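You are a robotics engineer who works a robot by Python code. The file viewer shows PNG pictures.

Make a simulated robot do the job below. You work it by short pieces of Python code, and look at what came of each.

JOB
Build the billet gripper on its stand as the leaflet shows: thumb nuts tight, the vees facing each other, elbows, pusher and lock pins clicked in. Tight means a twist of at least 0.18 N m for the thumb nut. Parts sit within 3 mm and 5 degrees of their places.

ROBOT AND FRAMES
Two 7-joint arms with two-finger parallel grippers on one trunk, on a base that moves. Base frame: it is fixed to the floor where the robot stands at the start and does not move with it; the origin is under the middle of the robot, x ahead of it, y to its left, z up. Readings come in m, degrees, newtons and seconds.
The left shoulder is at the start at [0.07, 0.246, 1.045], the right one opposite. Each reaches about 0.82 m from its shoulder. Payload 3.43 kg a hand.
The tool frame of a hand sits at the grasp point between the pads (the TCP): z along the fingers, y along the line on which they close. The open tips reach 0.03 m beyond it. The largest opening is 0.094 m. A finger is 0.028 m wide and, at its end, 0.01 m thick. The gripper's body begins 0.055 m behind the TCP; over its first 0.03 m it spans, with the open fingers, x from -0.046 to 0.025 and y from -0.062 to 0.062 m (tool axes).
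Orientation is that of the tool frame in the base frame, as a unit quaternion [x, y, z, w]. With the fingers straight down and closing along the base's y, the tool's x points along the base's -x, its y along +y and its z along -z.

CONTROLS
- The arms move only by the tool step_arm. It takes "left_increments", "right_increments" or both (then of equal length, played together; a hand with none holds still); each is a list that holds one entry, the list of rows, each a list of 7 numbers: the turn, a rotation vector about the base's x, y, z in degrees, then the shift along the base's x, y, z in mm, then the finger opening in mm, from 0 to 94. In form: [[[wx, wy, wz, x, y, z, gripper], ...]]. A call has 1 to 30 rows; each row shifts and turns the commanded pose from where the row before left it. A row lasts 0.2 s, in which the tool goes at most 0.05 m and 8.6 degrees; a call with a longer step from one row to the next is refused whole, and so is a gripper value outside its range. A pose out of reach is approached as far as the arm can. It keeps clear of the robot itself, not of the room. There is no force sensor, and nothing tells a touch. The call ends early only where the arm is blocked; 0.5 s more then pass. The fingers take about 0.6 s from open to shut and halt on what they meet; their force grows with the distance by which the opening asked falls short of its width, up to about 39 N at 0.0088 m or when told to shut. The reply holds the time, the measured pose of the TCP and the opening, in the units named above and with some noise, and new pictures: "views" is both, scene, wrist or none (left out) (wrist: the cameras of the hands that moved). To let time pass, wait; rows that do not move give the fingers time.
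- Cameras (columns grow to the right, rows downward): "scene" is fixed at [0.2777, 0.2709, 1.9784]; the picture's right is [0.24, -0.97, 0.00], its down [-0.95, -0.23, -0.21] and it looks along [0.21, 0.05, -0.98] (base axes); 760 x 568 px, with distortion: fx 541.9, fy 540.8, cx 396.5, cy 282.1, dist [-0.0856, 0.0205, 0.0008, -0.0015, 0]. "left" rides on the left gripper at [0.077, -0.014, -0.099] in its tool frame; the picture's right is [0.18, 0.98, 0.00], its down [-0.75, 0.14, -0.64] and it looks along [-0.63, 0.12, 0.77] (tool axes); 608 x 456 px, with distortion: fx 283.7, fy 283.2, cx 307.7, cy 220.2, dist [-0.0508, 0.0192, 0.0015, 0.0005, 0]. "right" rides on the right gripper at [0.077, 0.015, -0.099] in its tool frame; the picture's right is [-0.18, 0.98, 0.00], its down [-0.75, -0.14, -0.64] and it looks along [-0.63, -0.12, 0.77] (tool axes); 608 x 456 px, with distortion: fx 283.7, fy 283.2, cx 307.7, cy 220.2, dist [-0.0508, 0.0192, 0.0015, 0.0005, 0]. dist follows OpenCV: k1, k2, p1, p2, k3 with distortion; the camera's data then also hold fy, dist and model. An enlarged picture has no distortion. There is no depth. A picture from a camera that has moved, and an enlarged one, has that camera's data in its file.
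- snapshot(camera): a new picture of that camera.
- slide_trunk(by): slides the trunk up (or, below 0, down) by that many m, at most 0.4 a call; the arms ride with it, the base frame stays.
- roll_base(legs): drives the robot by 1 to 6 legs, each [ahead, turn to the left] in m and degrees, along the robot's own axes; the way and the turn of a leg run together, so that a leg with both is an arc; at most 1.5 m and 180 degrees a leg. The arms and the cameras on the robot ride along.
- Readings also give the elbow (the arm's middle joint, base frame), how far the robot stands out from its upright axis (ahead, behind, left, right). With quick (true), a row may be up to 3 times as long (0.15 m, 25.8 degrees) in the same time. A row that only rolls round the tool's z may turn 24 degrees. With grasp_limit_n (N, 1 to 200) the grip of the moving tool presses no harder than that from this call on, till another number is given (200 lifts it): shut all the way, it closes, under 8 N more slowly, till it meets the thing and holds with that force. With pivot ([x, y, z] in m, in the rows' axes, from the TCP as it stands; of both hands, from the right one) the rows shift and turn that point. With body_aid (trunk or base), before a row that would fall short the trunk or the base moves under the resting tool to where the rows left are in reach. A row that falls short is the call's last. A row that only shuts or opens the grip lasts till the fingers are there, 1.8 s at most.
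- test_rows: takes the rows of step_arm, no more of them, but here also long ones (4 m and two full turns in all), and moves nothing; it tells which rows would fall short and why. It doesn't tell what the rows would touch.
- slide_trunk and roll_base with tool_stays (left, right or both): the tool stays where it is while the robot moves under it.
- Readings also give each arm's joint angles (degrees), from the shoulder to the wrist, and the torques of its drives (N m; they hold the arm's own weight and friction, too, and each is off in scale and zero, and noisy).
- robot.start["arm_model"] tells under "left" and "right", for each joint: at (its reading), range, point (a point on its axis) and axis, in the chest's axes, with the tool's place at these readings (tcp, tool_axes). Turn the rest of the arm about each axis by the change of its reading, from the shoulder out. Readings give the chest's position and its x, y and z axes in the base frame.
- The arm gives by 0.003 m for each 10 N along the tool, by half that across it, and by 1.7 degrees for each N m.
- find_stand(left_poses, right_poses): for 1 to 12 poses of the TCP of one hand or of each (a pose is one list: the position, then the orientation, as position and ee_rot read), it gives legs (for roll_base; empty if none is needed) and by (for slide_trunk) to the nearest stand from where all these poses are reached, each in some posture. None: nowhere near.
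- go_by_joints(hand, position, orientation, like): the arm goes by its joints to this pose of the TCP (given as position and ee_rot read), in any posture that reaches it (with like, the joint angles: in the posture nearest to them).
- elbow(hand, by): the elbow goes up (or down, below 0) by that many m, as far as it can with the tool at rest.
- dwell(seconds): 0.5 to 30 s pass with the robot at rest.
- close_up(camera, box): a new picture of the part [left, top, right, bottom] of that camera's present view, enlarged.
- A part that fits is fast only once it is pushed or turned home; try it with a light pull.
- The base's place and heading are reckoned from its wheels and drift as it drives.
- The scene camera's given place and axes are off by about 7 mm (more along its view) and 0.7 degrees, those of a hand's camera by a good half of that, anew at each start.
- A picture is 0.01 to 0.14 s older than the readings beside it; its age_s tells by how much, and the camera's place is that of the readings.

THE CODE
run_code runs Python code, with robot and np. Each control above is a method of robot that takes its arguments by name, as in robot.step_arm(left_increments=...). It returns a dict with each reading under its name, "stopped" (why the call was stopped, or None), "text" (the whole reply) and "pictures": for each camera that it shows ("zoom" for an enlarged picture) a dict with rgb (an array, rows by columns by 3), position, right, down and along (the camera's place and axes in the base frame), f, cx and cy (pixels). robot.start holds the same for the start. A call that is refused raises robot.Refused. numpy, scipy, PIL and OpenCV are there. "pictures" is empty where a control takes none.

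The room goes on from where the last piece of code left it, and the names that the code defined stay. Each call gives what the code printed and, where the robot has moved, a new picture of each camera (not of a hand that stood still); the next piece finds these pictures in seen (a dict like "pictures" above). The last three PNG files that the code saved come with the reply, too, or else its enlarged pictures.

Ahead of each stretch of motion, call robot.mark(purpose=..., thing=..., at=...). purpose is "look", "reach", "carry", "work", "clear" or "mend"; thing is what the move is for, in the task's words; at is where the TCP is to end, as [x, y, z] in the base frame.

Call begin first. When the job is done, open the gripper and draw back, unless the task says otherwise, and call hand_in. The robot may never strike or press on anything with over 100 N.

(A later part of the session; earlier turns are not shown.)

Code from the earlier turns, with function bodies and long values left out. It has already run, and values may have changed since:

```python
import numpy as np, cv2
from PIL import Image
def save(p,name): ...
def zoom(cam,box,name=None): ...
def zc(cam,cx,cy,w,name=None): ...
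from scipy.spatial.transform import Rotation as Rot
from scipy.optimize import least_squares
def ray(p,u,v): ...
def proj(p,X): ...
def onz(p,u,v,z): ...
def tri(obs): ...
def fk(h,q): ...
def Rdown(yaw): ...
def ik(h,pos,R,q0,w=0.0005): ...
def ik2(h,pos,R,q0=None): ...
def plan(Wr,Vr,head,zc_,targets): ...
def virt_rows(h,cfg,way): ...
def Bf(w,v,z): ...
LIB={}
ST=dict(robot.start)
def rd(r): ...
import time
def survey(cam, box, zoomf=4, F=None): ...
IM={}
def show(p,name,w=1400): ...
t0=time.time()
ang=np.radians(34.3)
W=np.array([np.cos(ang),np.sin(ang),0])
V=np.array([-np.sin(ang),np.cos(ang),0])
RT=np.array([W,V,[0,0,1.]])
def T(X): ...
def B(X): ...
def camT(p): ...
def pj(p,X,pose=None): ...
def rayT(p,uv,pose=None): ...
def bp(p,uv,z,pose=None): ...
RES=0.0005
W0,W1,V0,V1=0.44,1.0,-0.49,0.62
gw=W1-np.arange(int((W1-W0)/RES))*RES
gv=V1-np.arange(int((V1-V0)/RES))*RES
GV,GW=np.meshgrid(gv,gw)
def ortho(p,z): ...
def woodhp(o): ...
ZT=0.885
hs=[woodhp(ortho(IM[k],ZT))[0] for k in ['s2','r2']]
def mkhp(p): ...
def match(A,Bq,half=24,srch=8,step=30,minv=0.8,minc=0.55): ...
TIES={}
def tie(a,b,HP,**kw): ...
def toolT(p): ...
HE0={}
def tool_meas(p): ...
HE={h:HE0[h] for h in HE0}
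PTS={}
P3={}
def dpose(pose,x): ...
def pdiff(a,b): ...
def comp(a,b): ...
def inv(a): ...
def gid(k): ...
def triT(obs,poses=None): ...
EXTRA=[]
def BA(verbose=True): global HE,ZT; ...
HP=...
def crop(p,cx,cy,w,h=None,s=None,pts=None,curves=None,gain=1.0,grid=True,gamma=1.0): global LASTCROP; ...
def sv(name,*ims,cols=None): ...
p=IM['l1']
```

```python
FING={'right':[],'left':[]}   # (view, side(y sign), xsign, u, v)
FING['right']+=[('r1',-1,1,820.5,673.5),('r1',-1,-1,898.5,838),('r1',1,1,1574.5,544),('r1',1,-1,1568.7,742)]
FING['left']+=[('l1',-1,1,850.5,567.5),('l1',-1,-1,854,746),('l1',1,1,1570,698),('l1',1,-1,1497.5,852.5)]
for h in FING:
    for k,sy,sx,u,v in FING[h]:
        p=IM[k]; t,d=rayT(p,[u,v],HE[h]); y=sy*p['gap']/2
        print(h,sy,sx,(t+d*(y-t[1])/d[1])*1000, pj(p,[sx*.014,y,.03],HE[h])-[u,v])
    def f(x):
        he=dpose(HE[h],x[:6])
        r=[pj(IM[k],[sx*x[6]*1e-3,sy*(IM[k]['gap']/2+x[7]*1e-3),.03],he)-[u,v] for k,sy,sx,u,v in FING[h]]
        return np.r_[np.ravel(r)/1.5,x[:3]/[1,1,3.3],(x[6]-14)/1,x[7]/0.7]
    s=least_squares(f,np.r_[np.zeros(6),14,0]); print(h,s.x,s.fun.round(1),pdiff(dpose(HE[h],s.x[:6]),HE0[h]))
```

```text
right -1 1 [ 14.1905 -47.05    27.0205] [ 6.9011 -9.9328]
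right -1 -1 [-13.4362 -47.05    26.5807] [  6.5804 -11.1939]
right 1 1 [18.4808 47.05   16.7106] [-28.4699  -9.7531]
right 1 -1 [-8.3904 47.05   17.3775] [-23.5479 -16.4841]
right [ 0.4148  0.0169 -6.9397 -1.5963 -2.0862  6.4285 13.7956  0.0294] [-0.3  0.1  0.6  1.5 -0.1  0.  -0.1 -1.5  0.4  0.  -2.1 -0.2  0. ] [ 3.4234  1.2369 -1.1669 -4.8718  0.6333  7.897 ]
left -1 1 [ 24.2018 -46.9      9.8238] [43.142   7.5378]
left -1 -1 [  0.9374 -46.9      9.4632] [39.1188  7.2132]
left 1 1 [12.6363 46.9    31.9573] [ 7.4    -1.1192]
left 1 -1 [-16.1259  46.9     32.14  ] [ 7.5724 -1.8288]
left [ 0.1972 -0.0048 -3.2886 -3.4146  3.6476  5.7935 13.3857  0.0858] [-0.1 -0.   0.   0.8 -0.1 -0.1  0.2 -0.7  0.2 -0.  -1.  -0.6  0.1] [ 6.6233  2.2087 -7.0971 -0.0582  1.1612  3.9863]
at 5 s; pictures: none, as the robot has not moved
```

```python
def tie(a,b,HP,**kw):
    m=match(HP[a],HP[b],**kw)
    if len(m)<6: TIES.pop((a,b),None); return m
    z=np.full((len(m),1),ZT); Xb=np.hstack([m[:,2:4],z])
    ub=pj(IM[b],Xb); J=np.stack([pj(IM[b],Xb+[1e-3,0,0])-ub,pj(IM[b],Xb+[0,1e-3,0])-ub],-1)
    Wt=np.linalg.inv(J)/m[:,4:6,None]*min(1,np.sqrt(80/len(m)))
    TIES[(a,b)]=(pj(IM[a],np.hstack([m[:,:2],z])),ub,Wt)
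    return m
FP=np.array([13.7,0.05,0.0])  # half width, pad offset, tip offset
def BA(verbose=True):
    global ZT,HE,FP
    G={}
    for k in IM:
        if any(k in ab for ab in TIES) or any(o[0]==k for obs in PTS.values() for o in obs): G.setdefault(gid(k),k)
    gs=list(G); P0={g:IM[G[g]]['pose'] for g in gs}
    TM={g:tool_meas(IM[G[g]]) for g in gs if g!='scene' and not IM[G[g]].get('free')}
    sc0=camT(IM['s2']); HEc=dict(HE); z0=ZT; FP0=FP.copy(); n=6*len(gs)
    pn=[nm for nm,obs in PTS.items() if len(obs)>1]; X0={nm:triT(PTS[nm])[0] for nm in pn}
    def unp(x):
        return ({g:dpose(P0[g],x[6*i:6*i+6]) for i,g in enumerate(gs)},{'right':dpose(HEc['right'],x[n:n+6]),'left':dpose(HEc['left'],x[n+6:n+12])},z0+x[n+12]*1e-3,FP0+x[n+13:n+16],
                {nm:X0[nm]+x[n+16+3*i:n+19+3*i]*1e-3 for i,nm in enumerate(pn)})
    gi={g:list(range(6*i,6*i+6)) for i,g in enumerate(gs)}; hi={'right':list(range(n,n+6)),'left':list(range(n+6,n+12))}
    rob=lambda e: np.sign(e)*np.sqrt(2*np.log1p(e*e/2))
    blocks=[]
    for (a,b),(ua,ub,Wt) in TIES.items():
        if gid(a)==gid(b): continue
        blocks.append((gi[gid(a)]+gi[gid(b)]+[n+12],lambda S,a=a,b=b,ua=ua,ub=ub,Wt=Wt: rob(np.einsum('nij,nj->ni',Wt,pj(IM[b],bp(IM[a],ua,S[2],S[0][gid(a)]),S[0][gid(b)])-ub).ravel())))
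    for i,nm in enumerate(pn):
        for k,u,v in PTS[nm]:
            blocks.append((gi[gid(k)]+[n+16+3*i+j for j in range(3)],lambda S,nm=nm,k=k,u=u,v=v: rob((pj(IM[k],S[4][nm],S[0][gid(k)])-[u,v])/0.6)))
    for g in TM:
        h=IM[G[g]]['cam']; blocks.append((gi[g]+hi[h],lambda S,g=g,h=h: pdiff(comp(S[0][g],inv(S[1][h])),TM[g])/np.array([1.0,1.0,1.0,0.55,0.55,0.55])))
    for h in hi:
        blocks.append((hi[h],lambda S,h=h: pdiff(S[1][h],HE0[h])/np.array([5,5,5,3,3,4])))
        blocks.append((hi[h]+[n+13,n+14,n+15],lambda S,h=h: np.ravel([pj(IM[k],[sx*S[3][0]*1e-3,sy*(IM[k]['gap']/2+S[3][1]*1e-3),.03+S[3][2]*1e-3],S[1][h])-[u,v] for k,sy,sx,u,v in FING[h]])/1.5))
    blocks.append(([n+13,n+14,n+15],lambda S:(S[3]-[14,0,0])/[1,0.7,0.3]))
    blocks.append((gi['scene'],lambda S:pdiff(S[0]['scene'],sc0)/np.array([12,12,25,12,12,12])))
    N=n+16+3*len(pn); x=np.zeros(N)
    for it in range(8):
        S=unp(x); Sd=[unp(x+np.eye(N)[j]*1e-3) for j in range(N)]
        H=np.zeros((N,N)); g_=np.zeros(N); cost=0
        for idx,fn in blocks:
            r=fn(S); J=np.stack([(fn(Sd[j])-r)/1e-3 for j in idx],1); H[np.ix_(idx,idx)]+=J.T@J; g_[idx]+=J.T@r; cost+=r@r
        dx=-np.linalg.solve(H+1e-6*np.eye(N),g_); x=x+dx*(0.8 if it else 1)
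        if np.abs(dx).max()<0.02: break
    P,HE,ZT,FP,XX=unp(x); P3.update(XX)
    for k in IM:
        if gid(k) in P: IM[k]['pose']=P[gid(k)]
    if verbose:
        sd=np.sqrt(np.diag(np.linalg.inv(H)))
        print('it',it,'cost',round(cost,1),'ZT',round(ZT,5),'+-',sd[n+12].round(2),'FP',FP.round(2))
        for h in hi: print('HE',h,pdiff(HE[h],HE0[h]).round(2),sd[hi[h]].round(2))
        print('scene',pdiff(P['scene'],sc0).round(1))
        for g in TM: print(' ',g,pdiff(comp(P[g],inv(HE[IM[G[g]]['cam']])),TM[g]).round(2))
        for nm in pn: print('  ',nm,(P3[nm]*1000).round(2),[float(np.linalg.norm(pj(IM[k],P3[nm])-[u,v]).round(1)) for k,u,v in PTS[nm]])
def retie(ks=None,**kw):
    global HP
    HP={k:mkhp(IM[k]) for k in IM if not IM[k].get('notie')}
    al=list(HP)
    for i,a in enumerate(al):
        for b in al[i+1:]:
            if gid(a)!=gid(b) and (ks is None or a in ks or b in ks): tie(a,b,HP,**(kw or dict(half=24,srch=5,step=36)))
TIES={}; retie(); BA(); retie(); BA()
def at(k,X,w,s=None,**kw):
    c=pj(IM[k],X); return crop(IM[k],c[0],c[1],w,s=s,**kw)
sv('a.png',at('r1',[.718,-.025,.915],120,s=3.8,gain=1.5),at('r2',[.718,-.025,.915],120,s=3.8,gain=1.5),at('l2',[.718,-.025,.915],120,s=3.8,gain=1.5),at('s2',[.72,-.025,.915],120,s=3.8,gain=1.5),cols=2)
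```

```text
it 3 cost 536.3 ZT 0.88033 +- 1.75 FP [13.82  0.82 -0.17]
HE right [ 3.29  1.42  1.47 -3.84  1.07  5.75] [0.71 0.75 1.17 0.8  0.25 1.36]
HE left [ 6.58  2.29 -7.73  1.28  0.9   1.7 ] [0.72 0.78 1.18 0.86 0.22 1.4 ]
scene [ -2.    0.6 -17.2   3.4  -5.1  -1.5]
  r1 [ 0.35 -0.42 -0.63  0.06 -0.21  0.42]
  l1 [ 0.4  -0.58  0.9   0.16  0.24 -0.06]
  r2 [ 0.19  0.39 -0.62  1.22  0.18  0.24]
  l2 [-0.51  0.8  -0.77 -0.83 -0.   -0.16]
it 2 cost 515.1 ZT 0.88053 +- 1.75 FP [13.83  0.89 -0.19]
HE right [ 3.34  1.42  1.36 -3.75  1.09  5.58] [0.71 0.75 1.17 0.8  0.25 1.36]
HE left [ 6.43  2.57 -7.86  1.34  0.85  1.5 ] [0.72 0.78 1.18 0.86 0.22 1.4 ]
scene [ -2.2   0.8 -17.1   3.5  -4.8  -1.2]
  r1 [ 0.36 -0.45 -0.62  0.06 -0.2   0.42]
  l1 [ 0.32 -0.66  0.88  0.14  0.26 -0.03]
  r2 [ 0.18  0.41 -0.6   1.22  0.21  0.24]
  l2 [-0.44  0.88 -0.73 -0.77 -0.05 -0.14]
at 5 s; pictures: a.png
```

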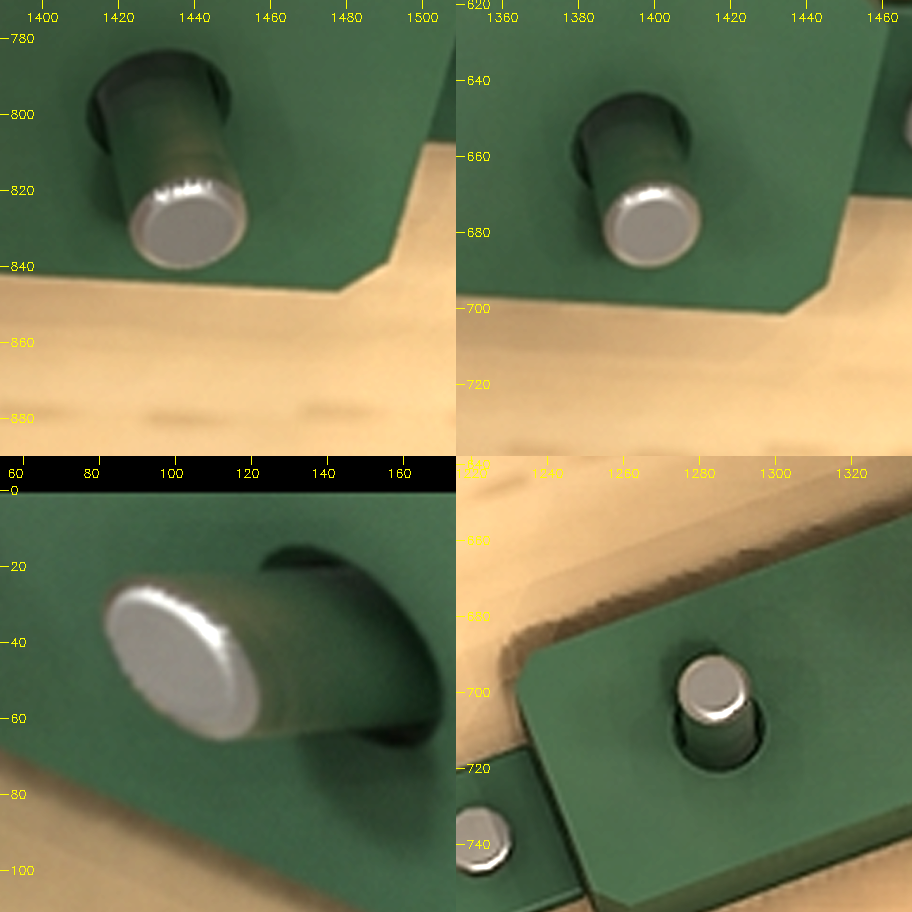

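```python
from scipy.ndimage import map_coordinates
def circ(c,r,n=120,a0=0,a1=360):
    a=np.radians(np.linspace(a0,a1,n,endpoint=(a1-a0)<360)); return np.asarray(c,float)+r*np.stack([np.cos(a),np.sin(a),0*a],1)
def smooth(p):
    if 'sm' not in p: p['sm']=cv2.GaussianBlur(np.sqrt(p['rgb'].astype(np.float32)+4)*16,(0,0),0.7)
    return p['sm']
def edgesearch(p,uv,nrm,rng,sig=None):
    s=np.arange(-rng-1,rng+1.01,0.25); P=uv[:,None,:]+s[None,:,None]*nrm[:,None,:]
    tn=np.stack([-nrm[:,1],nrm[:,0]],1); sm=smooth(p); pr=0
    for o in (-1,0,1):
        Q=P+o*tn[:,None,:]; pr=pr+np.stack([map_coordinates(sm[...,c],[Q[...,1],Q[...,0]],order=1,mode='nearest') for c in range(3)],-1)/3
    g=np.linalg.norm(pr[:,4:]-pr[:,:-4],axis=-1); ss=s[2:-2]
    gw_=g*np.exp(-0.5*(ss/(sig or rng))**2)
    i=gw_.argmax(1); ok=(i>1)&(i<len(ss)-2); i=i.clip(2,len(ss)-3); ar=np.arange(len(i))
    a,b,c=g[ar,i-2],g[ar,i],g[ar,i+2]; den=a+c-2*b
    off=ss[i]+np.where(den<-1e-6,0.25*(a-c)/np.minimum(den,-1e-6),0).clip(-0.7,0.7)
    H_,W_=sm.shape[:2]; ok&=(uv[:,0]>rng+4)&(uv[:,0]<W_-rng-4)&(uv[:,1]>rng+8)&(uv[:,1]<H_-rng-8)
    return off,b*ok
def fitcurves(model,x0,rngs=(6,3,2),prior=None,ming=4,verbose=True):
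    # model(x)-> list of (picture, pose or None, Nx3 points in order along the curve)
    x=np.array(x0,float); x00=x.copy()
    for rng in rngs:
        D=[]
        for p,pose,X in model(x):
            uv=pj(p,X,pose); tn=np.gradient(uv,axis=0); tn/=np.linalg.norm(tn,axis=1)[:,None]+1e-9; nrm=np.stack([tn[:,1],-tn[:,0]],1)
            off,g=edgesearch(p,uv,nrm,rng); D.append((uv+off[:,None]*nrm,nrm,np.where(g>ming,np.sqrt(np.minimum(g,20)/20),0)))
        def f(x):
            r=[((pj(p,X,pose)-e)*n_).sum(1)*w for (p,pose,X),(e,n_,w) in zip(model(x),D)]
            if prior is not None: r.append((x-x00)/np.array(prior)*1.0)
            return np.concatenate(r)
        s=least_squares(f,x,loss='cauchy',f_scale=max(0.4,rng/5)); x=s.x
    if verbose:
        r=s.fun[s.fun!=0]; print('   fit',x.round(2),'n',len(r),'med',np.median(np.abs(r)).round(2),'inl',(np.abs(r)<0.7).mean().round(2))
    return x
def fitcirc(views,c,r,rngs=(6,3,2),prior=(5,5,5,2),arcs=None,name=''):
    def model(x): return [(IM[k],None,circ(x[:3],x[3],60,*((arcs or {}).get(k,(0,360))))*1e-3) for k in views]
    print(name,end=''); return fitcurves(model,[*c,r],rngs,prior)
def ov(k,x,w=None,px=460,extra=(),gain=1.5,**kw):
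    p=IM[k]; cs=[pj(p,circ(x[:3],x[3],90)*1e-3)]+[(pj(p,circ(e[:3],e[3],90)*1e-3),1) for e in extra]
    w=w or max(60,np.ptp(cs[0],axis=0).max()*2.5)
    return at(k,np.array(x[:3])*1e-3,w,s=px/w,curves=cs,gain=gain,**kw)
def tr(*obs):
    X,e=triT(obs); print('tri',(X*1000).round(2),np.linalg.norm(e,axis=1).round(2)); return X*1000
d1=tr(('r1',1438.5,829.5),('r2',1399.5,678.5),('l2',100,47),('s2',1283.2,699))
sc=1400/2392
hN=tr(('r1',1337/sc,344/sc),('r2',1200/sc,266/sc)); hF=tr(('l1',182/sc,134/sc),('l2',313/sc,98/sc))
G={}
G['d1']=fitcirc(['r1','r2','l2','s2'],d1-[0,0,0.7],4,rngs=(2,1.5),name='d1')
G['rh1']=fitcirc(['r1','r2','l2','s2'],G['d1'][:3]-[0,0,16],5,rngs=(5,3,2),name='rh1')
G['hN']=fitcirc(['r1','r2','s2'],hN,5.3,name='hN'); G['hF']=fitcirc(['l1','l2','s2'],hF,5.3,name='hF')
sv('a.png',*[ov(k,G['d1'],120,extra=[G['rh1']],px=350) for k in ['r1','r2','l2','s2']],ov('r1',G['hN'],px=350),ov('r2',G['hN'],px=350),ov('s2',G['hN'],px=350),ov('s2',G['hF'],px=350),ov('l1',G['hF'],px=350),ov('l2',G['hF'],px=350),cols=4)
```

```text
tri [718.37 -28.65 914.79] [0.22 0.33 0.56 0.2 ]
tri [609.39 163.12 940.69] [0.16 0.16]
tri [688.42 100.54 941.39] [0.11 0.11]
d1   fit [718.19 -28.55 914.51   4.9 ] n 242 med 0.28 inl 0.77
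rh1   fit [717.95 -28.68 897.54   6.44] n 196 med 0.17 inl 0.89
hN   fit [610.14 164.32 939.56   5.13] n 183 med 0.2 inl 0.87
hF   fit [689.29  99.98 939.96   5.18] n 176 med 0.33 inl 0.77
at 5 s; pictures: a.png
```

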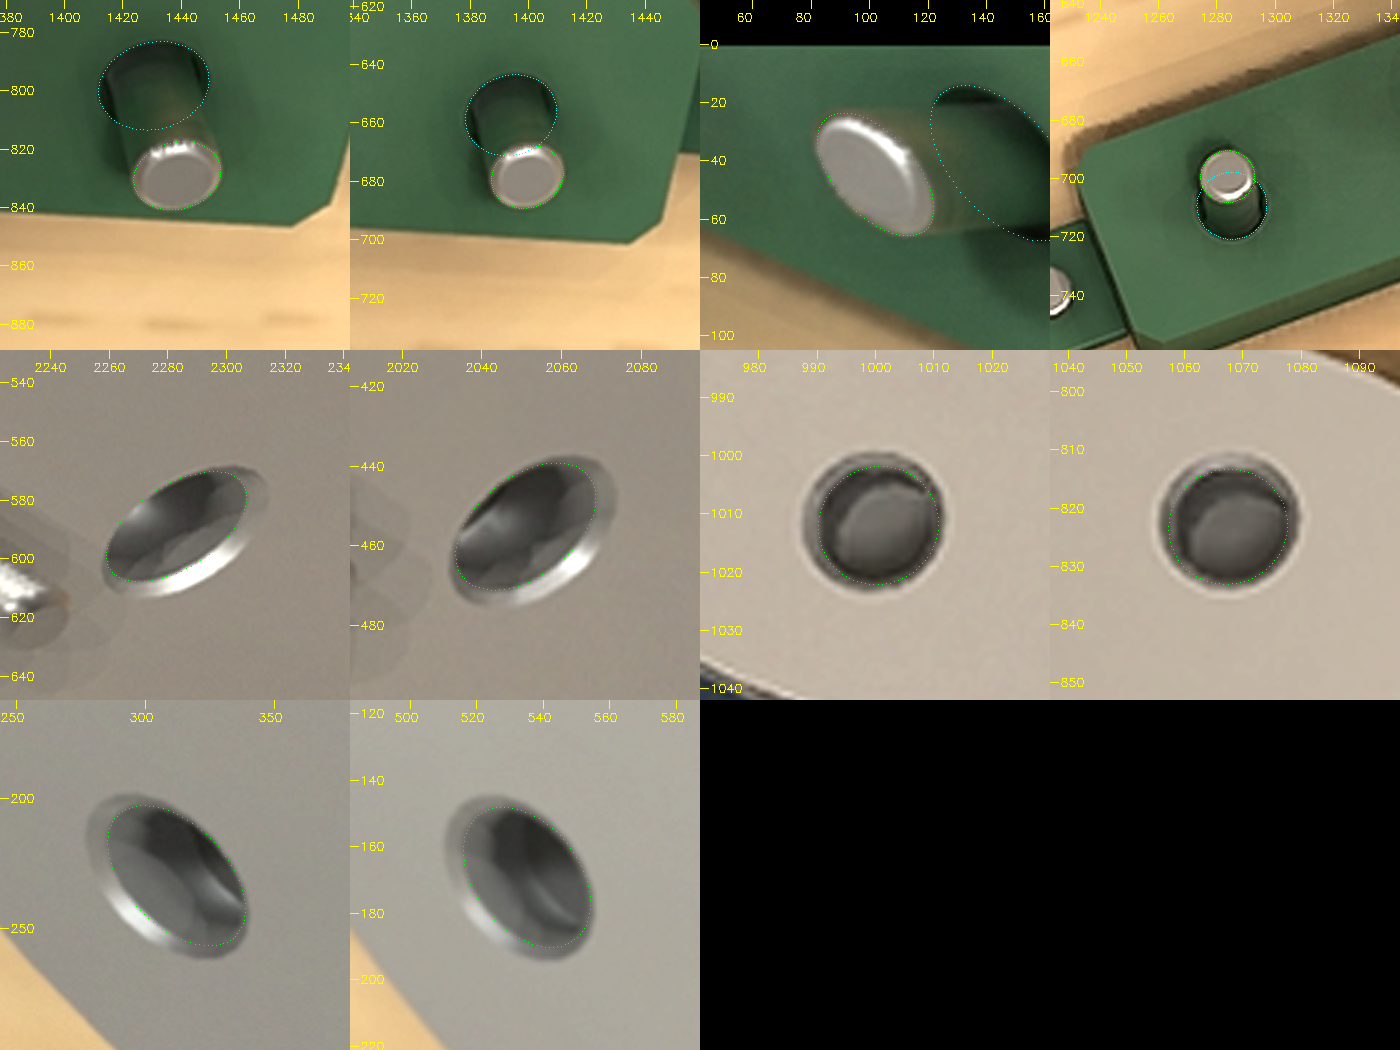

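```python
for k,p in LIB.items():
    p['cam']='scene'; p['pose']=IM['s2']['pose']; p['notie']=True; IM[k]=p
cS=(G['hN'][:3]+G['hF'][:3])/2
G['plate']=fitcirc(['r1','r2','l1','l2','s2'],cS+[0,0,1],65,rngs=(8,4,2),name='plate')
G['hNo']=fitcirc(['r1','r2','s0_stand'],G['hN'][:3]+[0,0,1],6.2,rngs=(1.5,1),name='hNo'); G['hFo']=fitcirc(['l1','l2','s0_stand'],G['hF'][:3]+[0,0,1],6.2,rngs=(1.5,1),name='hFo')
sN=np.array([609.4,132.6,940.8]); sF=np.array([690,131.7,940.8])
ex=lambda s:[[*s[:2],s[2]+h,3] for h in (20,)]
sv('a.png',*[ov(k,[*sN,3],w,extra=ex(sN),px=460) for k,w in [('r1',200),('r2',150),('s0_stand',80)]],*[ov(k,[*sF,3],w,extra=ex(sF),px=460) for k,w in [('l1',200),('r2',150),('s0_stand',80)]],cols=3)
sv('b.png',ov('s0_stand',G['hNo'],60,extra=[G['hN']-[0,0,9,0]]),ov('s0_stand',G['hFo'],60,extra=[G['hF']-[0,0,9,0]]),ov('l2',G['hFo'],80,extra=[G['hF']-[0,0,9,0]]))
sv('c.png',crop(IM['r1'],960,780,1100,200,s=1.27,gain=1.5),crop(IM['r2'],1020,640,900,150,s=1.55,gain=1.5),cols=1)
```

```text
plate   fit [649.89 132.05 940.36  67.91] n 218 med 0.1 inl 0.98
hNo   fit [610.25 164.53 940.47   6.1 ] n 170 med 0.14 inl 0.98
hFo   fit [689.44  99.66 940.77   6.06] n 173 med 0.16 inl 0.92
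at 5 s; pictures: a.png, b.png, c.png
```

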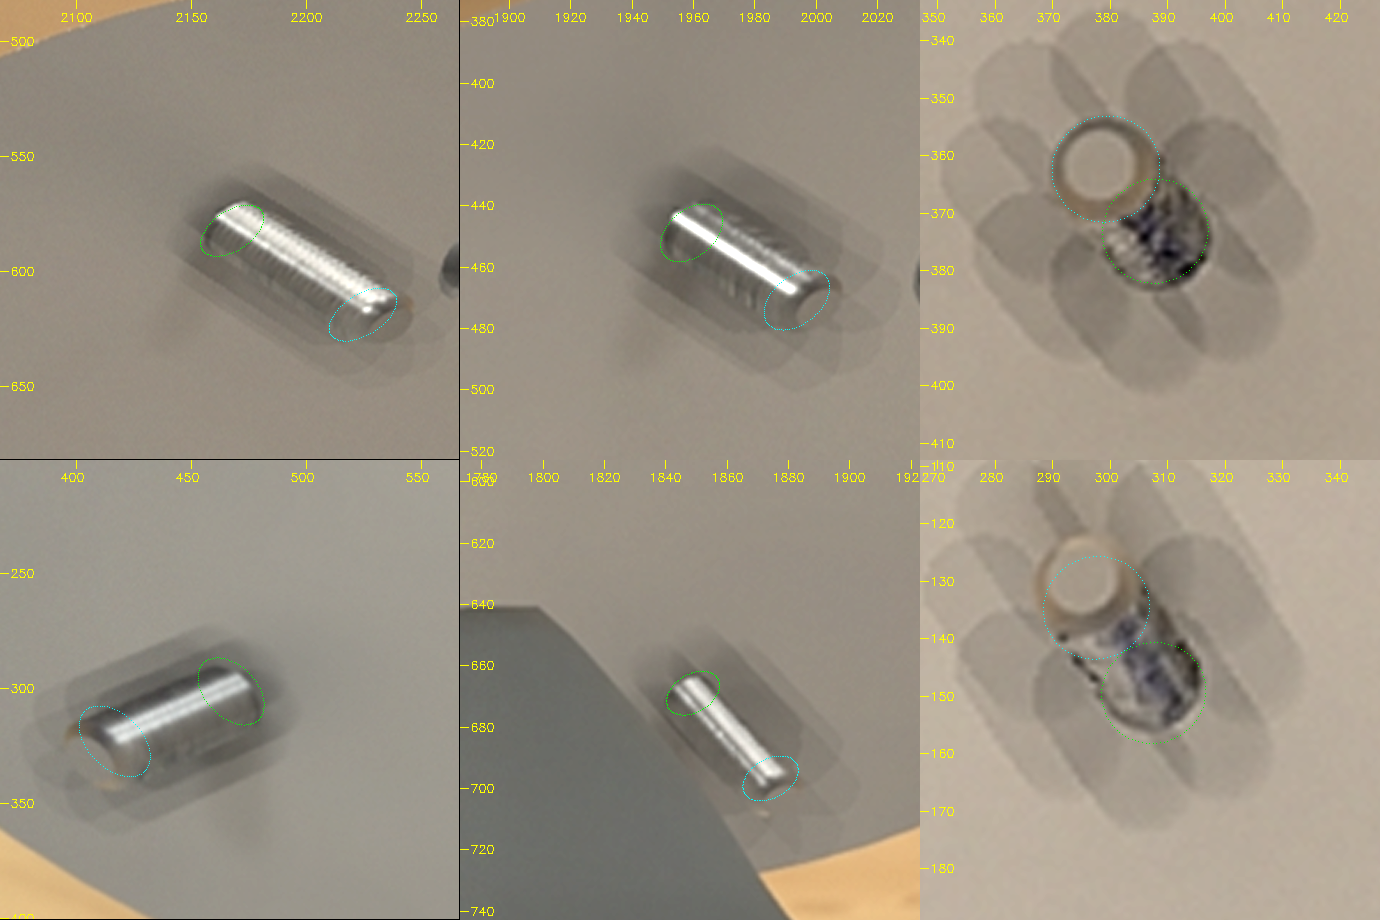

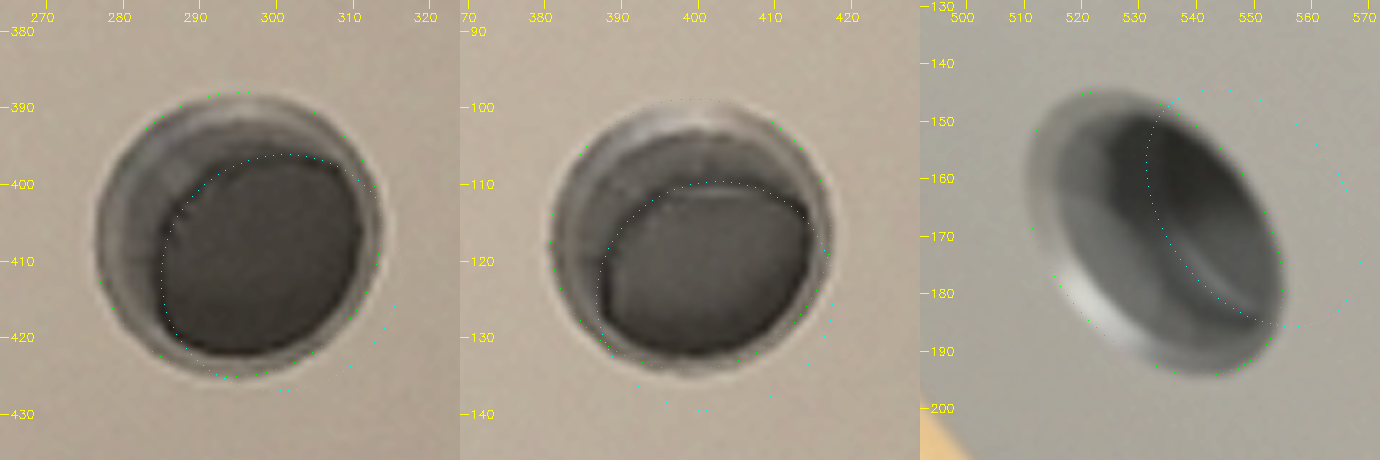

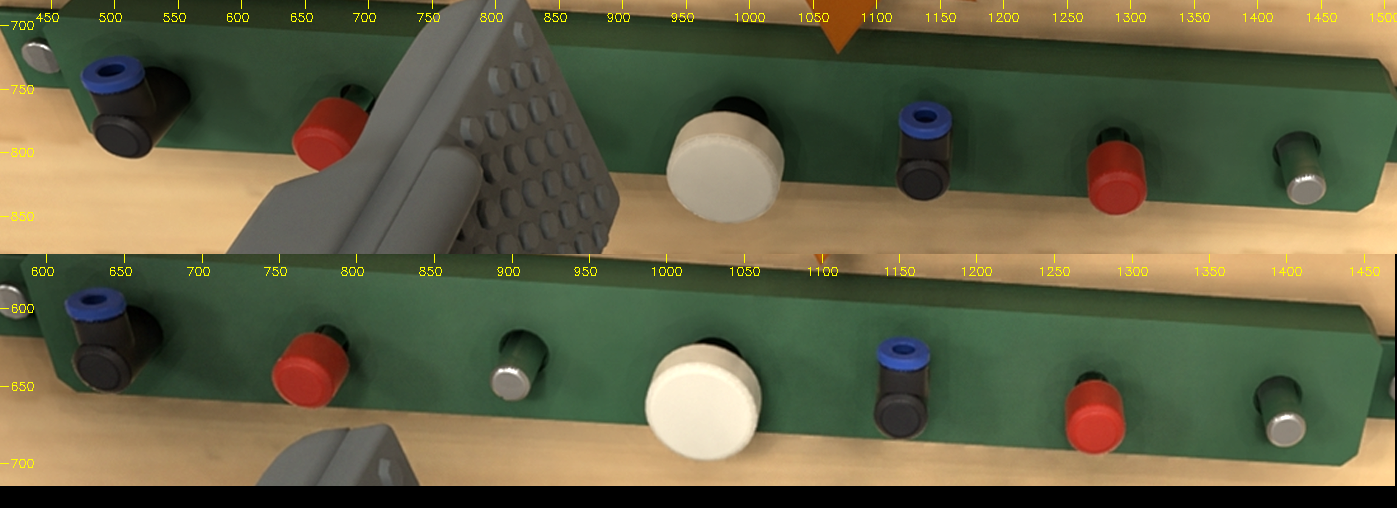

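```python
def toolpose(k): return comp(IM[k]['pose'],inv(HE[IM[k]['cam']]))
CMD={}
for h,k in [('right','r2'),('left','l2')]:
    R,t=toolpose(k); CMD[h]=dict(p=t*1000,R=R,g=94.0)
    print(h,CMD[h]['p'],Rot.from_matrix(R@Rdown(0).T).as_rotvec(degrees=True))
def rows_for(h,way,blend=2):
    # way: list of dict(p=,R= or yaw=,g=,v=mm/s,w=deg/s)
    c=CMD[h]; P=[c['p'].copy()];Rs=[c['R']];Gs=[c['g']]; dt=0.02
    for w in way:
        p1=np.array(w.get('p',P[-1]),float)+np.array(w.get('d',[0,0,0]),float); R1=w.get('R',Rdown(w['yaw']) if 'yaw' in w else Rs[-1]); g1=w.get('g',Gs[-1])
        rv=Rot.from_matrix(R1@Rs[-1].T).as_rotvec() if 'turn' not in w else np.radians([0,0,w['turn']])
        Tt=max(np.linalg.norm(p1-P[-1])/w.get('v',200),np.degrees(np.linalg.norm(rv))/w.get('w',38),w.get('t',dt)); n=int(np.ceil(Tt/dt))
        p0,R0,g0=P[-1],Rs[-1],Gs[-1]
        for i in range(1,n+1):
            s=i/n; P.append(p0+(p1-p0)*s); Rs.append(Rot.from_rotvec(rv*s).as_matrix()@R0); Gs.append(g0+(g1-g0)*s)
    P=np.array(P); Gs=np.array(Gs); dR=np.array([np.zeros(3)]+[Rot.from_matrix(Rs[i]@Rs[i-1].T).as_rotvec() for i in range(1,len(Rs))]); A=np.cumsum(dR,0)
    X=np.hstack([A,P,Gs[:,None]]); m=int(blend*10)
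    if m>1:
        Xp=np.vstack([np.repeat(X[:1],m-1,0),X,np.repeat(X[-1:],m-1,0)]); X=np.stack([np.convolve(Xp[:,j],np.ones(m)/m,'valid') for j in range(7)],1)
    nr=max(1,int(np.ceil((len(X)-1)/10))); idx=np.linspace(0,len(X)-1,nr+1)
    Y=np.stack([np.interp(idx,np.arange(len(X)),X[:,j]) for j in range(7)],1); D=np.diff(Y,axis=0)
    return [[*map(float,np.degrees(B(d[:3]))),*map(float,B(d[3:6])),float(np.clip(round(g,2),0,94))] for d,g in zip(D,Y[1:,6])]
def apply_rows(h,rows,pivot=None):
    c=CMD[h]; pv=None if pivot is None else c['R'].T@(T(np.array(pivot))*1000)
    for r in rows:
        dR=Rot.from_rotvec(T(np.radians(r[:3]))).as_matrix(); R1=dR@c['R']
        c['p']=c['p']+T(np.array(r[3:6]))+(0 if pv is None else c['R']@pv-R1@pv); c['R']=R1; c['g']=r[6]
LOG=[]
def status(h,r=None):
    c=CMD[h]; R=RT@Rot.from_quat(ST[h+'_ee_rot']).as_matrix(); p=T(np.array(ST[h+'_position']))*1000
    print(h,'t',ST['clock'],'cmd',c['p'].round(1),'read-cmd',(p-c['p']).round(1),'rot',Rot.from_matrix(R@c['R'].T).as_rotvec(degrees=True).round(2),'gap',round(ST[h+'_finger_gap']*1000,1),'q',np.round(ST[h+'_joint angles']),'tq',ST[h+'_joint torques'],'chest',ST['chest position'][2], '' if r is None or r['stopped'] is None else 'STOPPED '+str(r['stopped']))
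    return p-c['p']
def step(rows,views='none',**kw):
    n=max(len(v) for v in rows.values())
    rows={h:v+[[0,0,0,0,0,0,v[-1][6]]]*(n-len(v)) for h,v in rows.items()}
    for i in range(0,n,30):
        r=rd(robot.step_arm(**{h+'_increments':[v[i:i+30]] for h,v in rows.items()},views=views,**kw))
        for h,v in rows.items(): apply_rows(h,v[i:i+30],kw.get('pivot'))
        LOG.append((dict(ST),{h:dict(CMD[h]) for h in CMD}))
        if r['stopped'] is not None: print(r['text']); break
    for h in rows: status(h,r)
    return r
def go(h,way,blend=2,**kw): return step({h:rows_for(h,way,blend)},**kw)
def test(h,way,blend=2):
    rows=rows_for(h,way,blend); print(len(rows),robot.test_rows(**{h+'_increments':[rows[:30]]})['text'])
def mark(purpose,thing,p): robot.mark(purpose=purpose,thing=thing,at=[float(round(v,4)) for v in B(np.array(p,float)*1e-3)])
def look(h,k,zf=4,box=[0,0,608,300],ref=None):
    p=survey(h,box,zf); p['cmd']=dict(CMD[h]); IM[k]=p
    p['pose']=comp(tool_meas(p),HE[h]); return p
way=[dict(p=[712,-33,1010],yaw=0,g=34),dict(p=[718.2,-28.6,972],v=120)]
test('right',way)
mark('reach','first dowel pin',[718.2,-28.6,934])
go('right',way)
look('right','r3'); show(IM['r3'],'a.png')
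```

```text
right [ 579.1653 -112.5856 1202.8447] [ 0.0548  0.0169 13.9071]
left [ 639.4772  294.639  1212.3873] [ 0.0179  0.0441 13.7361]
10 every row is in reach
right t 7.4 cmd [718.2 -28.6 972. ] read-cmd [-0.1 -0.5  0.6] rot [0.29 0.15 0.03] gap 34.5 q [125.  24.  46.  91. -34. -78.  82.] tq [17.17, -0.51, 7.22, -5.5, -0.17, 0.07, 0.12] chest 1.1456
at 7 s; pictures: scene, right, a.png
```

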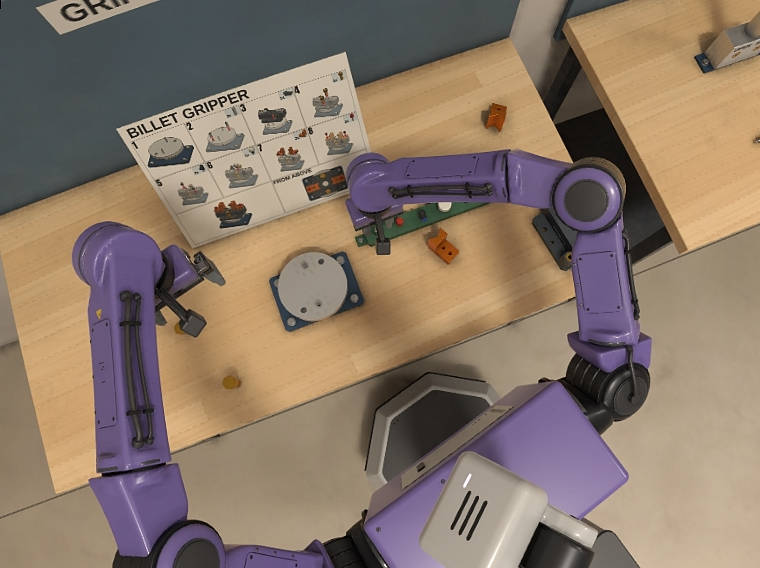

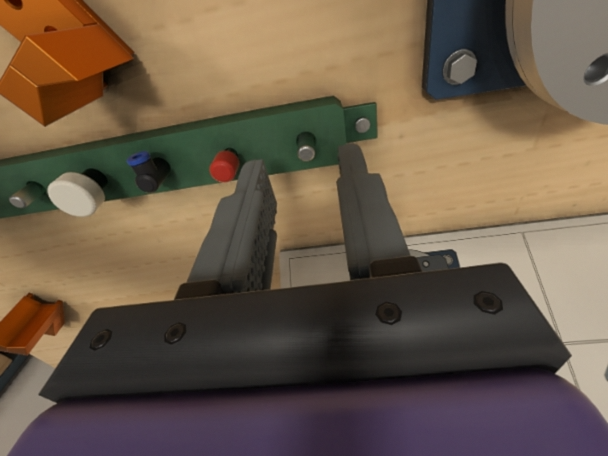

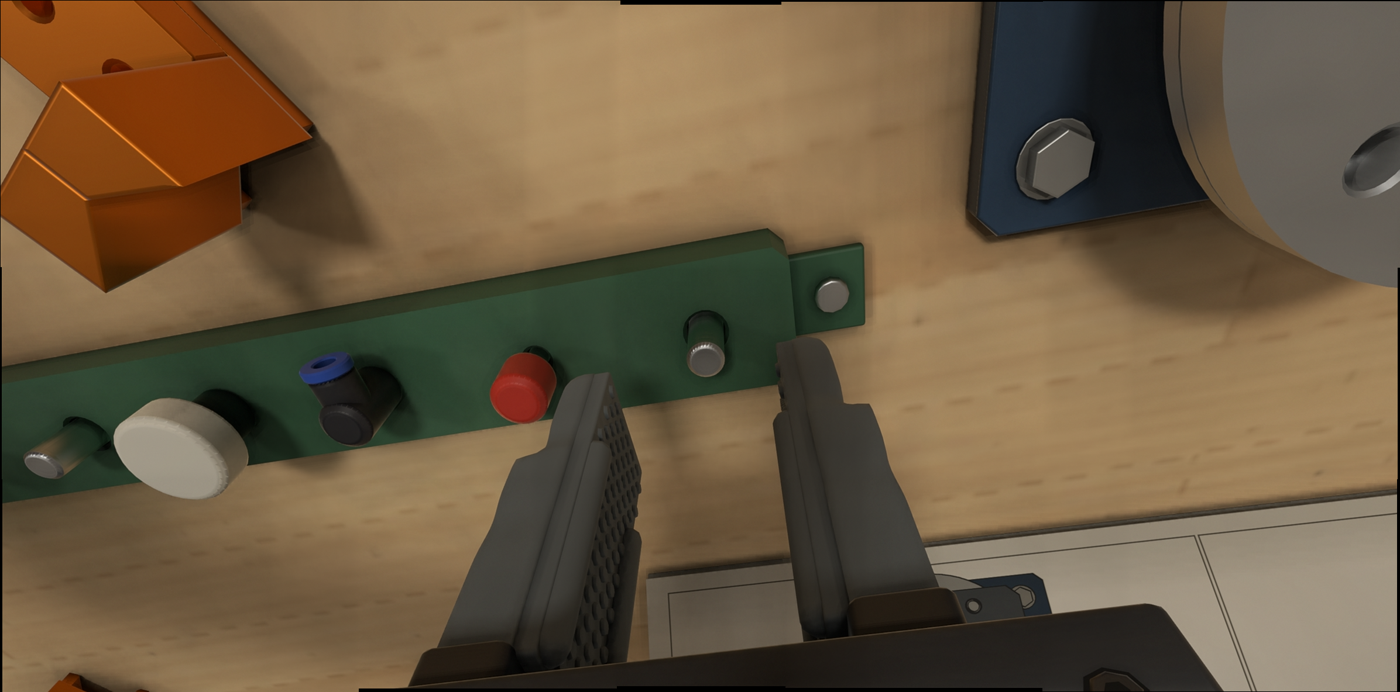

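```python
def tienew(k,refs=None,coarse=True):
    global HP
    refs=refs or [a for a in IM if a!=k and not IM[a].get('notie')]
    for a in refs:
        if a not in HP: HP[a]=mkhp(IM[a])
    for kw in ([dict(half=30,srch=14,step=30,minv=0.7)] if coarse else [])+[dict(half=22,srch=4,step=26,minv=0.75)]:
        HP[k]=mkhp(IM[k])
        for a in refs: tie(a,k,HP,**kw)
        ts=[(a,*TIES[(a,k)]) for a in refs if (a,k) in TIES]
        Xs=[bp(IM[a],ua,ZT) for a,ua,ub,Wt in ts]; p0=IM[k]['pose']; pm=comp(tool_meas(IM[k]),HE[IM[k]['cam']])
        def f(x):
            ps=dpose(p0,x); return np.concatenate([np.einsum('nij,nj->ni',t[3],pj(IM[k],X,ps)-t[2]).ravel() for X,t in zip(Xs,ts)]+[pdiff(ps,pm)/[1.2,1.2,1.2,.7,.7,.7]])
        s=least_squares(f,np.zeros(6),loss='cauchy',f_scale=1.4); IM[k]['pose']=dpose(p0,s.x)
    HP[k]=mkhp(IM[k]); sd=np.sqrt(np.diag(np.linalg.inv(s.jac.T@s.jac)))
    R,t=toolpose(k); c=IM[k]['cmd']
    print(k,'ties',[(t_[0],len(t_[1])) for t_ in ts],'sd',sd.round(2),'\n   tool',(t*1000).round(2),'tool-cmd',(t*1000-c['p']).round(2),'rot',Rot.from_matrix(R@c['R'].T).as_rotvec(degrees=True).round(2),'vs readings',pdiff((R,t),tool_meas(IM[k])).round(2))
tienew('r3')
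p=IM['r3']; g=p['gap']/2+FP[1]*1e-3
fp=[pj(p,[sx*FP[0]*1e-3,sy*g,.03],HE['right']) for sy in(-1,1) for sx in (1,-1)]; print(np.round(fp,1))
sv('a.png',crop(p,1070,730,260,gain=2,pts=fp),crop(p,1350,660,260,gain=2,pts=fp))
```

```text
r3 ties [('r1', 75), ('l1', 47), ('r2', 101), ('l2', 67), ('s2', 140)] sd [0.14 0.37 0.12 0.07 0.06 0.06] 
   tool [717.33 -28.8  972.5 ] tool-cmd [-0.87 -0.2   0.5 ] rot [0.13 0.11 0.24] vs readings [-2.95 -0.07  1.7   0.24 -0.24  0.69]
[[1040.9  636.3]
 [1096.4  808.6]
 [1325.4  586.7]
 [1349.4  769.9]]
at 7 s; pictures: a.png
```

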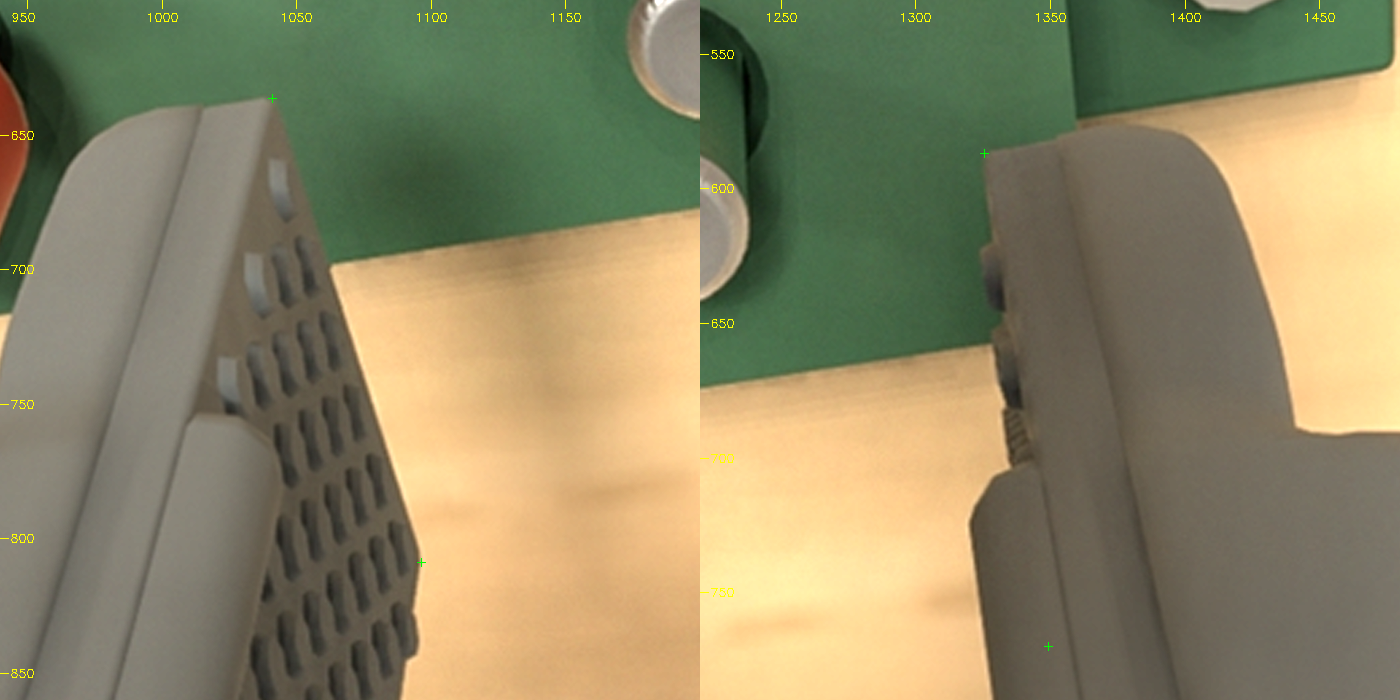

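```python
FING['right']+=[('r3',-1,1,1040.8,635.8),('r3',-1,-1,1096.3,808.5),('r3',1,1,1325.4,585.8)]
BA(); HP={}
G['d1']=fitcirc(['r1','r2','l2','s2','r3'],G['d1'][:3],4.9,rngs=(4,2,1.5),name='d1')
G['rh1']=fitcirc(['r1','r2','l2','s2','r3'],G['rh1'][:3],6.4,rngs=(4,2),name='rh1')
G['plate']=fitcirc(['r1','r2','l1','l2','s2','r3'],G['plate'][:3],68,rngs=(8,4,2),name='plate')
dz=G['plate'][:3]-[649.89,132.05,940.36]
G['hNo']=fitcirc(['r1','r2','s0_stand'],G['hNo'][:3]+dz,6.1,rngs=(1.5,1),name='hNo'); G['hFo']=fitcirc(['l1','l2','s0_stand','r3'],G['hFo'][:3]+dz,6.1,rngs=(1.5,1),name='hFo')
R,t=toolpose('r3'); print(t*1000,t*1000-CMD['right']['p'])
sv('a.png',ov('r3',G['d1'],200,extra=[G['rh1']]),ov('r3',G['hFo'],200))
```

```text
it 1 cost 742.4 ZT 0.88049 +- 0.84 FP [13.84  0.87 -0.28]
HE right [ 4.27  1.48  0.93 -3.82  1.16  5.48] [0.58 0.62 1.07 0.35 0.15 0.64]
HE left [ 6.49  2.63 -7.75  1.28  0.87  1.48] [0.72 0.76 1.13 0.35 0.18 0.62]
scene [ -2.3   1.  -17.2   3.8  -4.7  -1.1]
  r1 [ 1.27 -0.22 -1.13  0.08 -0.15  0.31]
  l1 [ 0.33 -0.66  0.88  0.21  0.36 -0.05]
  r2 [ 1.08  0.65 -1.11  1.24  0.27  0.14]
  l2 [-0.43  0.88 -0.74 -0.69  0.05 -0.16]
  r3 [-2.03 -0.07  1.21  0.25 -0.17  0.56]
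d1   fit [718.14 -28.55 914.49   5.01] n 298 med 0.12 inl 0.83
rh1   fit [718.06 -28.58 897.56   6.47] n 243 med 0.19 inl 0.91
plate   fit [650.   132.17 940.33  67.91] n 229 med 0.11 inl 0.99
hNo   fit [610.36 164.64 940.45   6.1 ] n 170 med 0.13 inl 0.98
hFo   fit [689.61  99.67 940.55   6.07] n 202 med 0.17 inl 0.88
[717.3487 -28.7395 972.3696] [-0.8513 -0.1395  0.3696]
at 7 s; pictures: a.png
```

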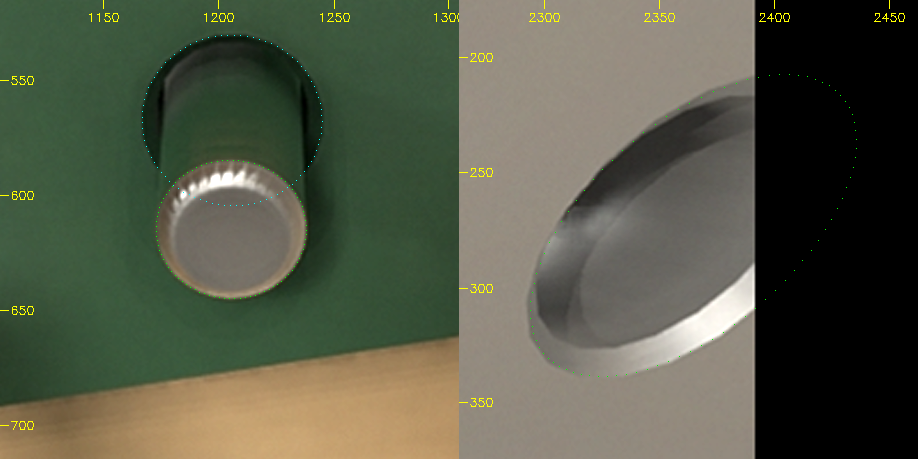

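```python
go('right',[dict(p=[718.9,-28.45,933],v=70,g=22)],blend=1)
step({'right':[[0,0,0,0,0,0,0]]})
look('right','r4'); tienew('r4')
x=fitcirc(['r4'],G['d1'][:3],5.0,rngs=(8,4,2),prior=(5,5,0.01,0.01),arcs={'r4':(120,240)})
sv('a.png',ov('r4',G['d1'],300,extra=[G['rh1']],px=700))
```

```text
right t 9.0 cmd [718.9 -28.4 933. ] read-cmd [ 2.1  0.4 -1. ] rot [ 0.04 -0.25  0.14] gap 21.8 q [120.  23.  45.  90. -38. -73.  82.] tq [18.46, -0.46, 7.16, -4.84, -0.17, 0.07, 0.2] chest 1.1452 
right t 9.6 cmd [718.9 -28.4 933. ] read-cmd [ 2.2  0.4 -1. ] rot [ 0.01 -0.36  0.14] gap 8.5 q [120.  23.  45.  90. -38. -73.  82.] tq [17.57, -0.5, 7.49, -5.24, -0.07, 0.0, 0.15] chest 1.1452 
r4 ties [('r1', 70), ('l1', 46), ('r2', 90), ('l2', 56), ('s2', 113), ('r3', 130)] sd [0.13 0.37 0.14 0.05 0.05 0.06] 
   tool [719.49 -28.91 932.85] tool-cmd [ 0.59 -0.46 -0.15] rot [-0.03 -0.26  0.19] vs readings [-0.67  1.12 -0.18 -0.42 -0.97  0.45]
   fit [719.1  -28.89 914.49   5.  ] n 47 med 0.19 inl 0.91
at 10 s; pictures: scene, right, a.png
```

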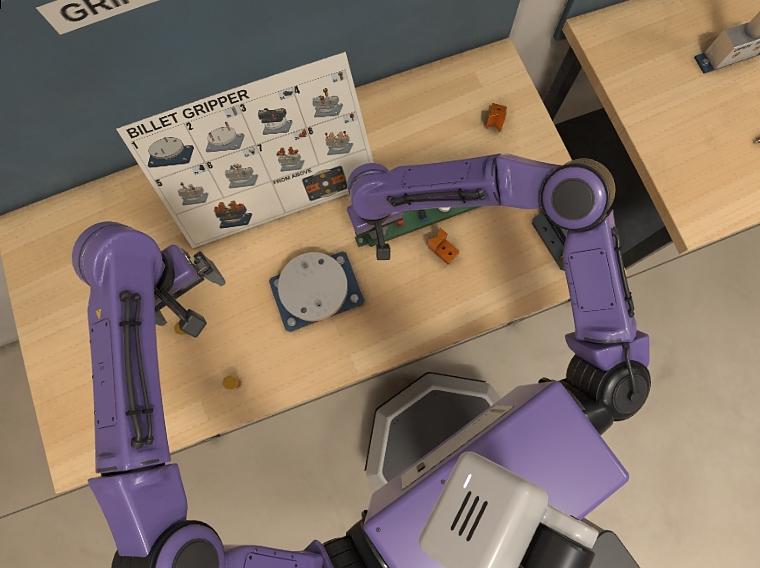

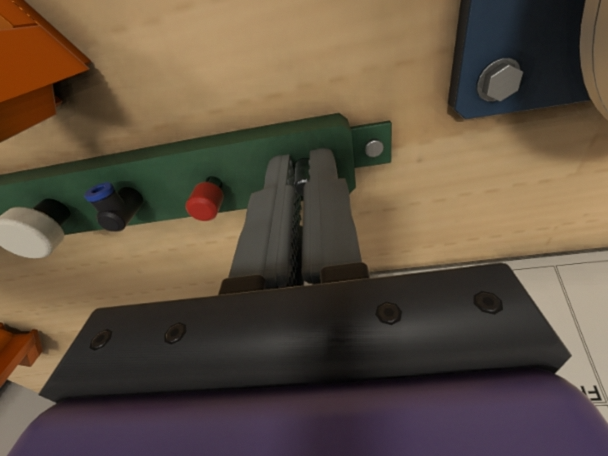

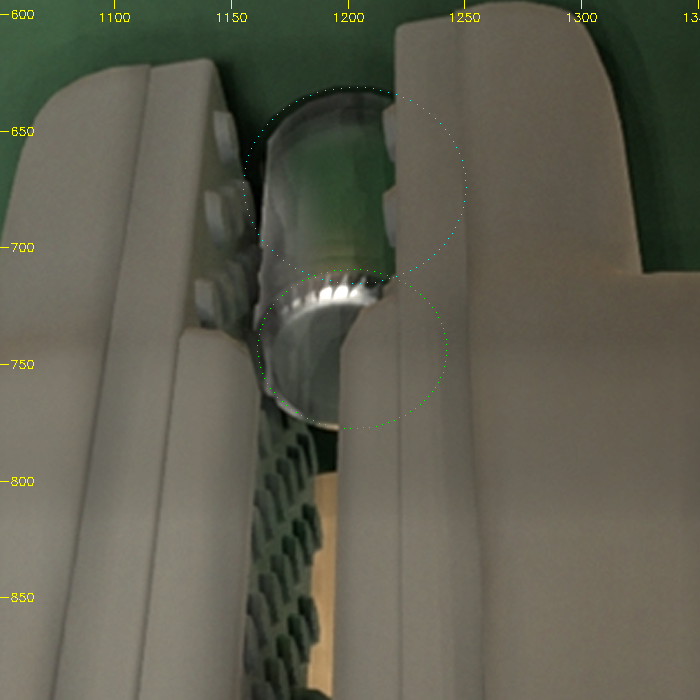

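```python
def inhand(k,X):  # table mm -> tool mm
    R,t=toolpose(k); return (np.asarray(X,float)-t*1000)@R
def world(k,X):
    R,t=toolpose(k); return np.asarray(X,float)@R.T+t*1000
top=inhand('r4',[718.3,-28.85,915.4]); print(top)
mark('carry','first dowel pin',[690.8,99.7,976])
go('right',[dict(d=[0,0,24],v=60),dict(p=[715,-15,1004],v=150),dict(p=[690.8,99.7,1008],v=180),dict(p=[690.8,99.7,996],v=60)])
look('right','r5'); tienew('r5')
tw=world('r5',top); print(tw)
sv('a.png',ov('r5',G['hFo'],300,extra=[[*(tw-[0,0,h]),5] for h in (0.9,29)],px=700))
```

```text
[ 1.2705  0.0721 17.4398]
right t 12.0 cmd [690.8  99.7 996. ] read-cmd [0.3 0.8 0.7] rot [ 0.04 -0.25  0.03] gap 8.5 q [121.   4.  53.  75. -24. -83.  90.] tq [17.89, 2.35, 6.42, -5.95, -0.17, 0.06, 0.11] chest 1.1445 
r5 ties [('r1', 191), ('l1', 91), ('r2', 245), ('l2', 139), ('s2', 255), ('r3', 122), ('r4', 84)] sd [0.08 0.18 0.06 0.04 0.04 0.03] 
   tool [690.09  99.83 996.85] tool-cmd [-0.71  0.13  0.85] rot [-0.05 -0.27  0.14] vs readings [-0.81  0.76  0.79 -0.95 -0.15  0.19]
[688.9037  99.8799 979.4037]
at 12 s; pictures: scene, right, a.png
```

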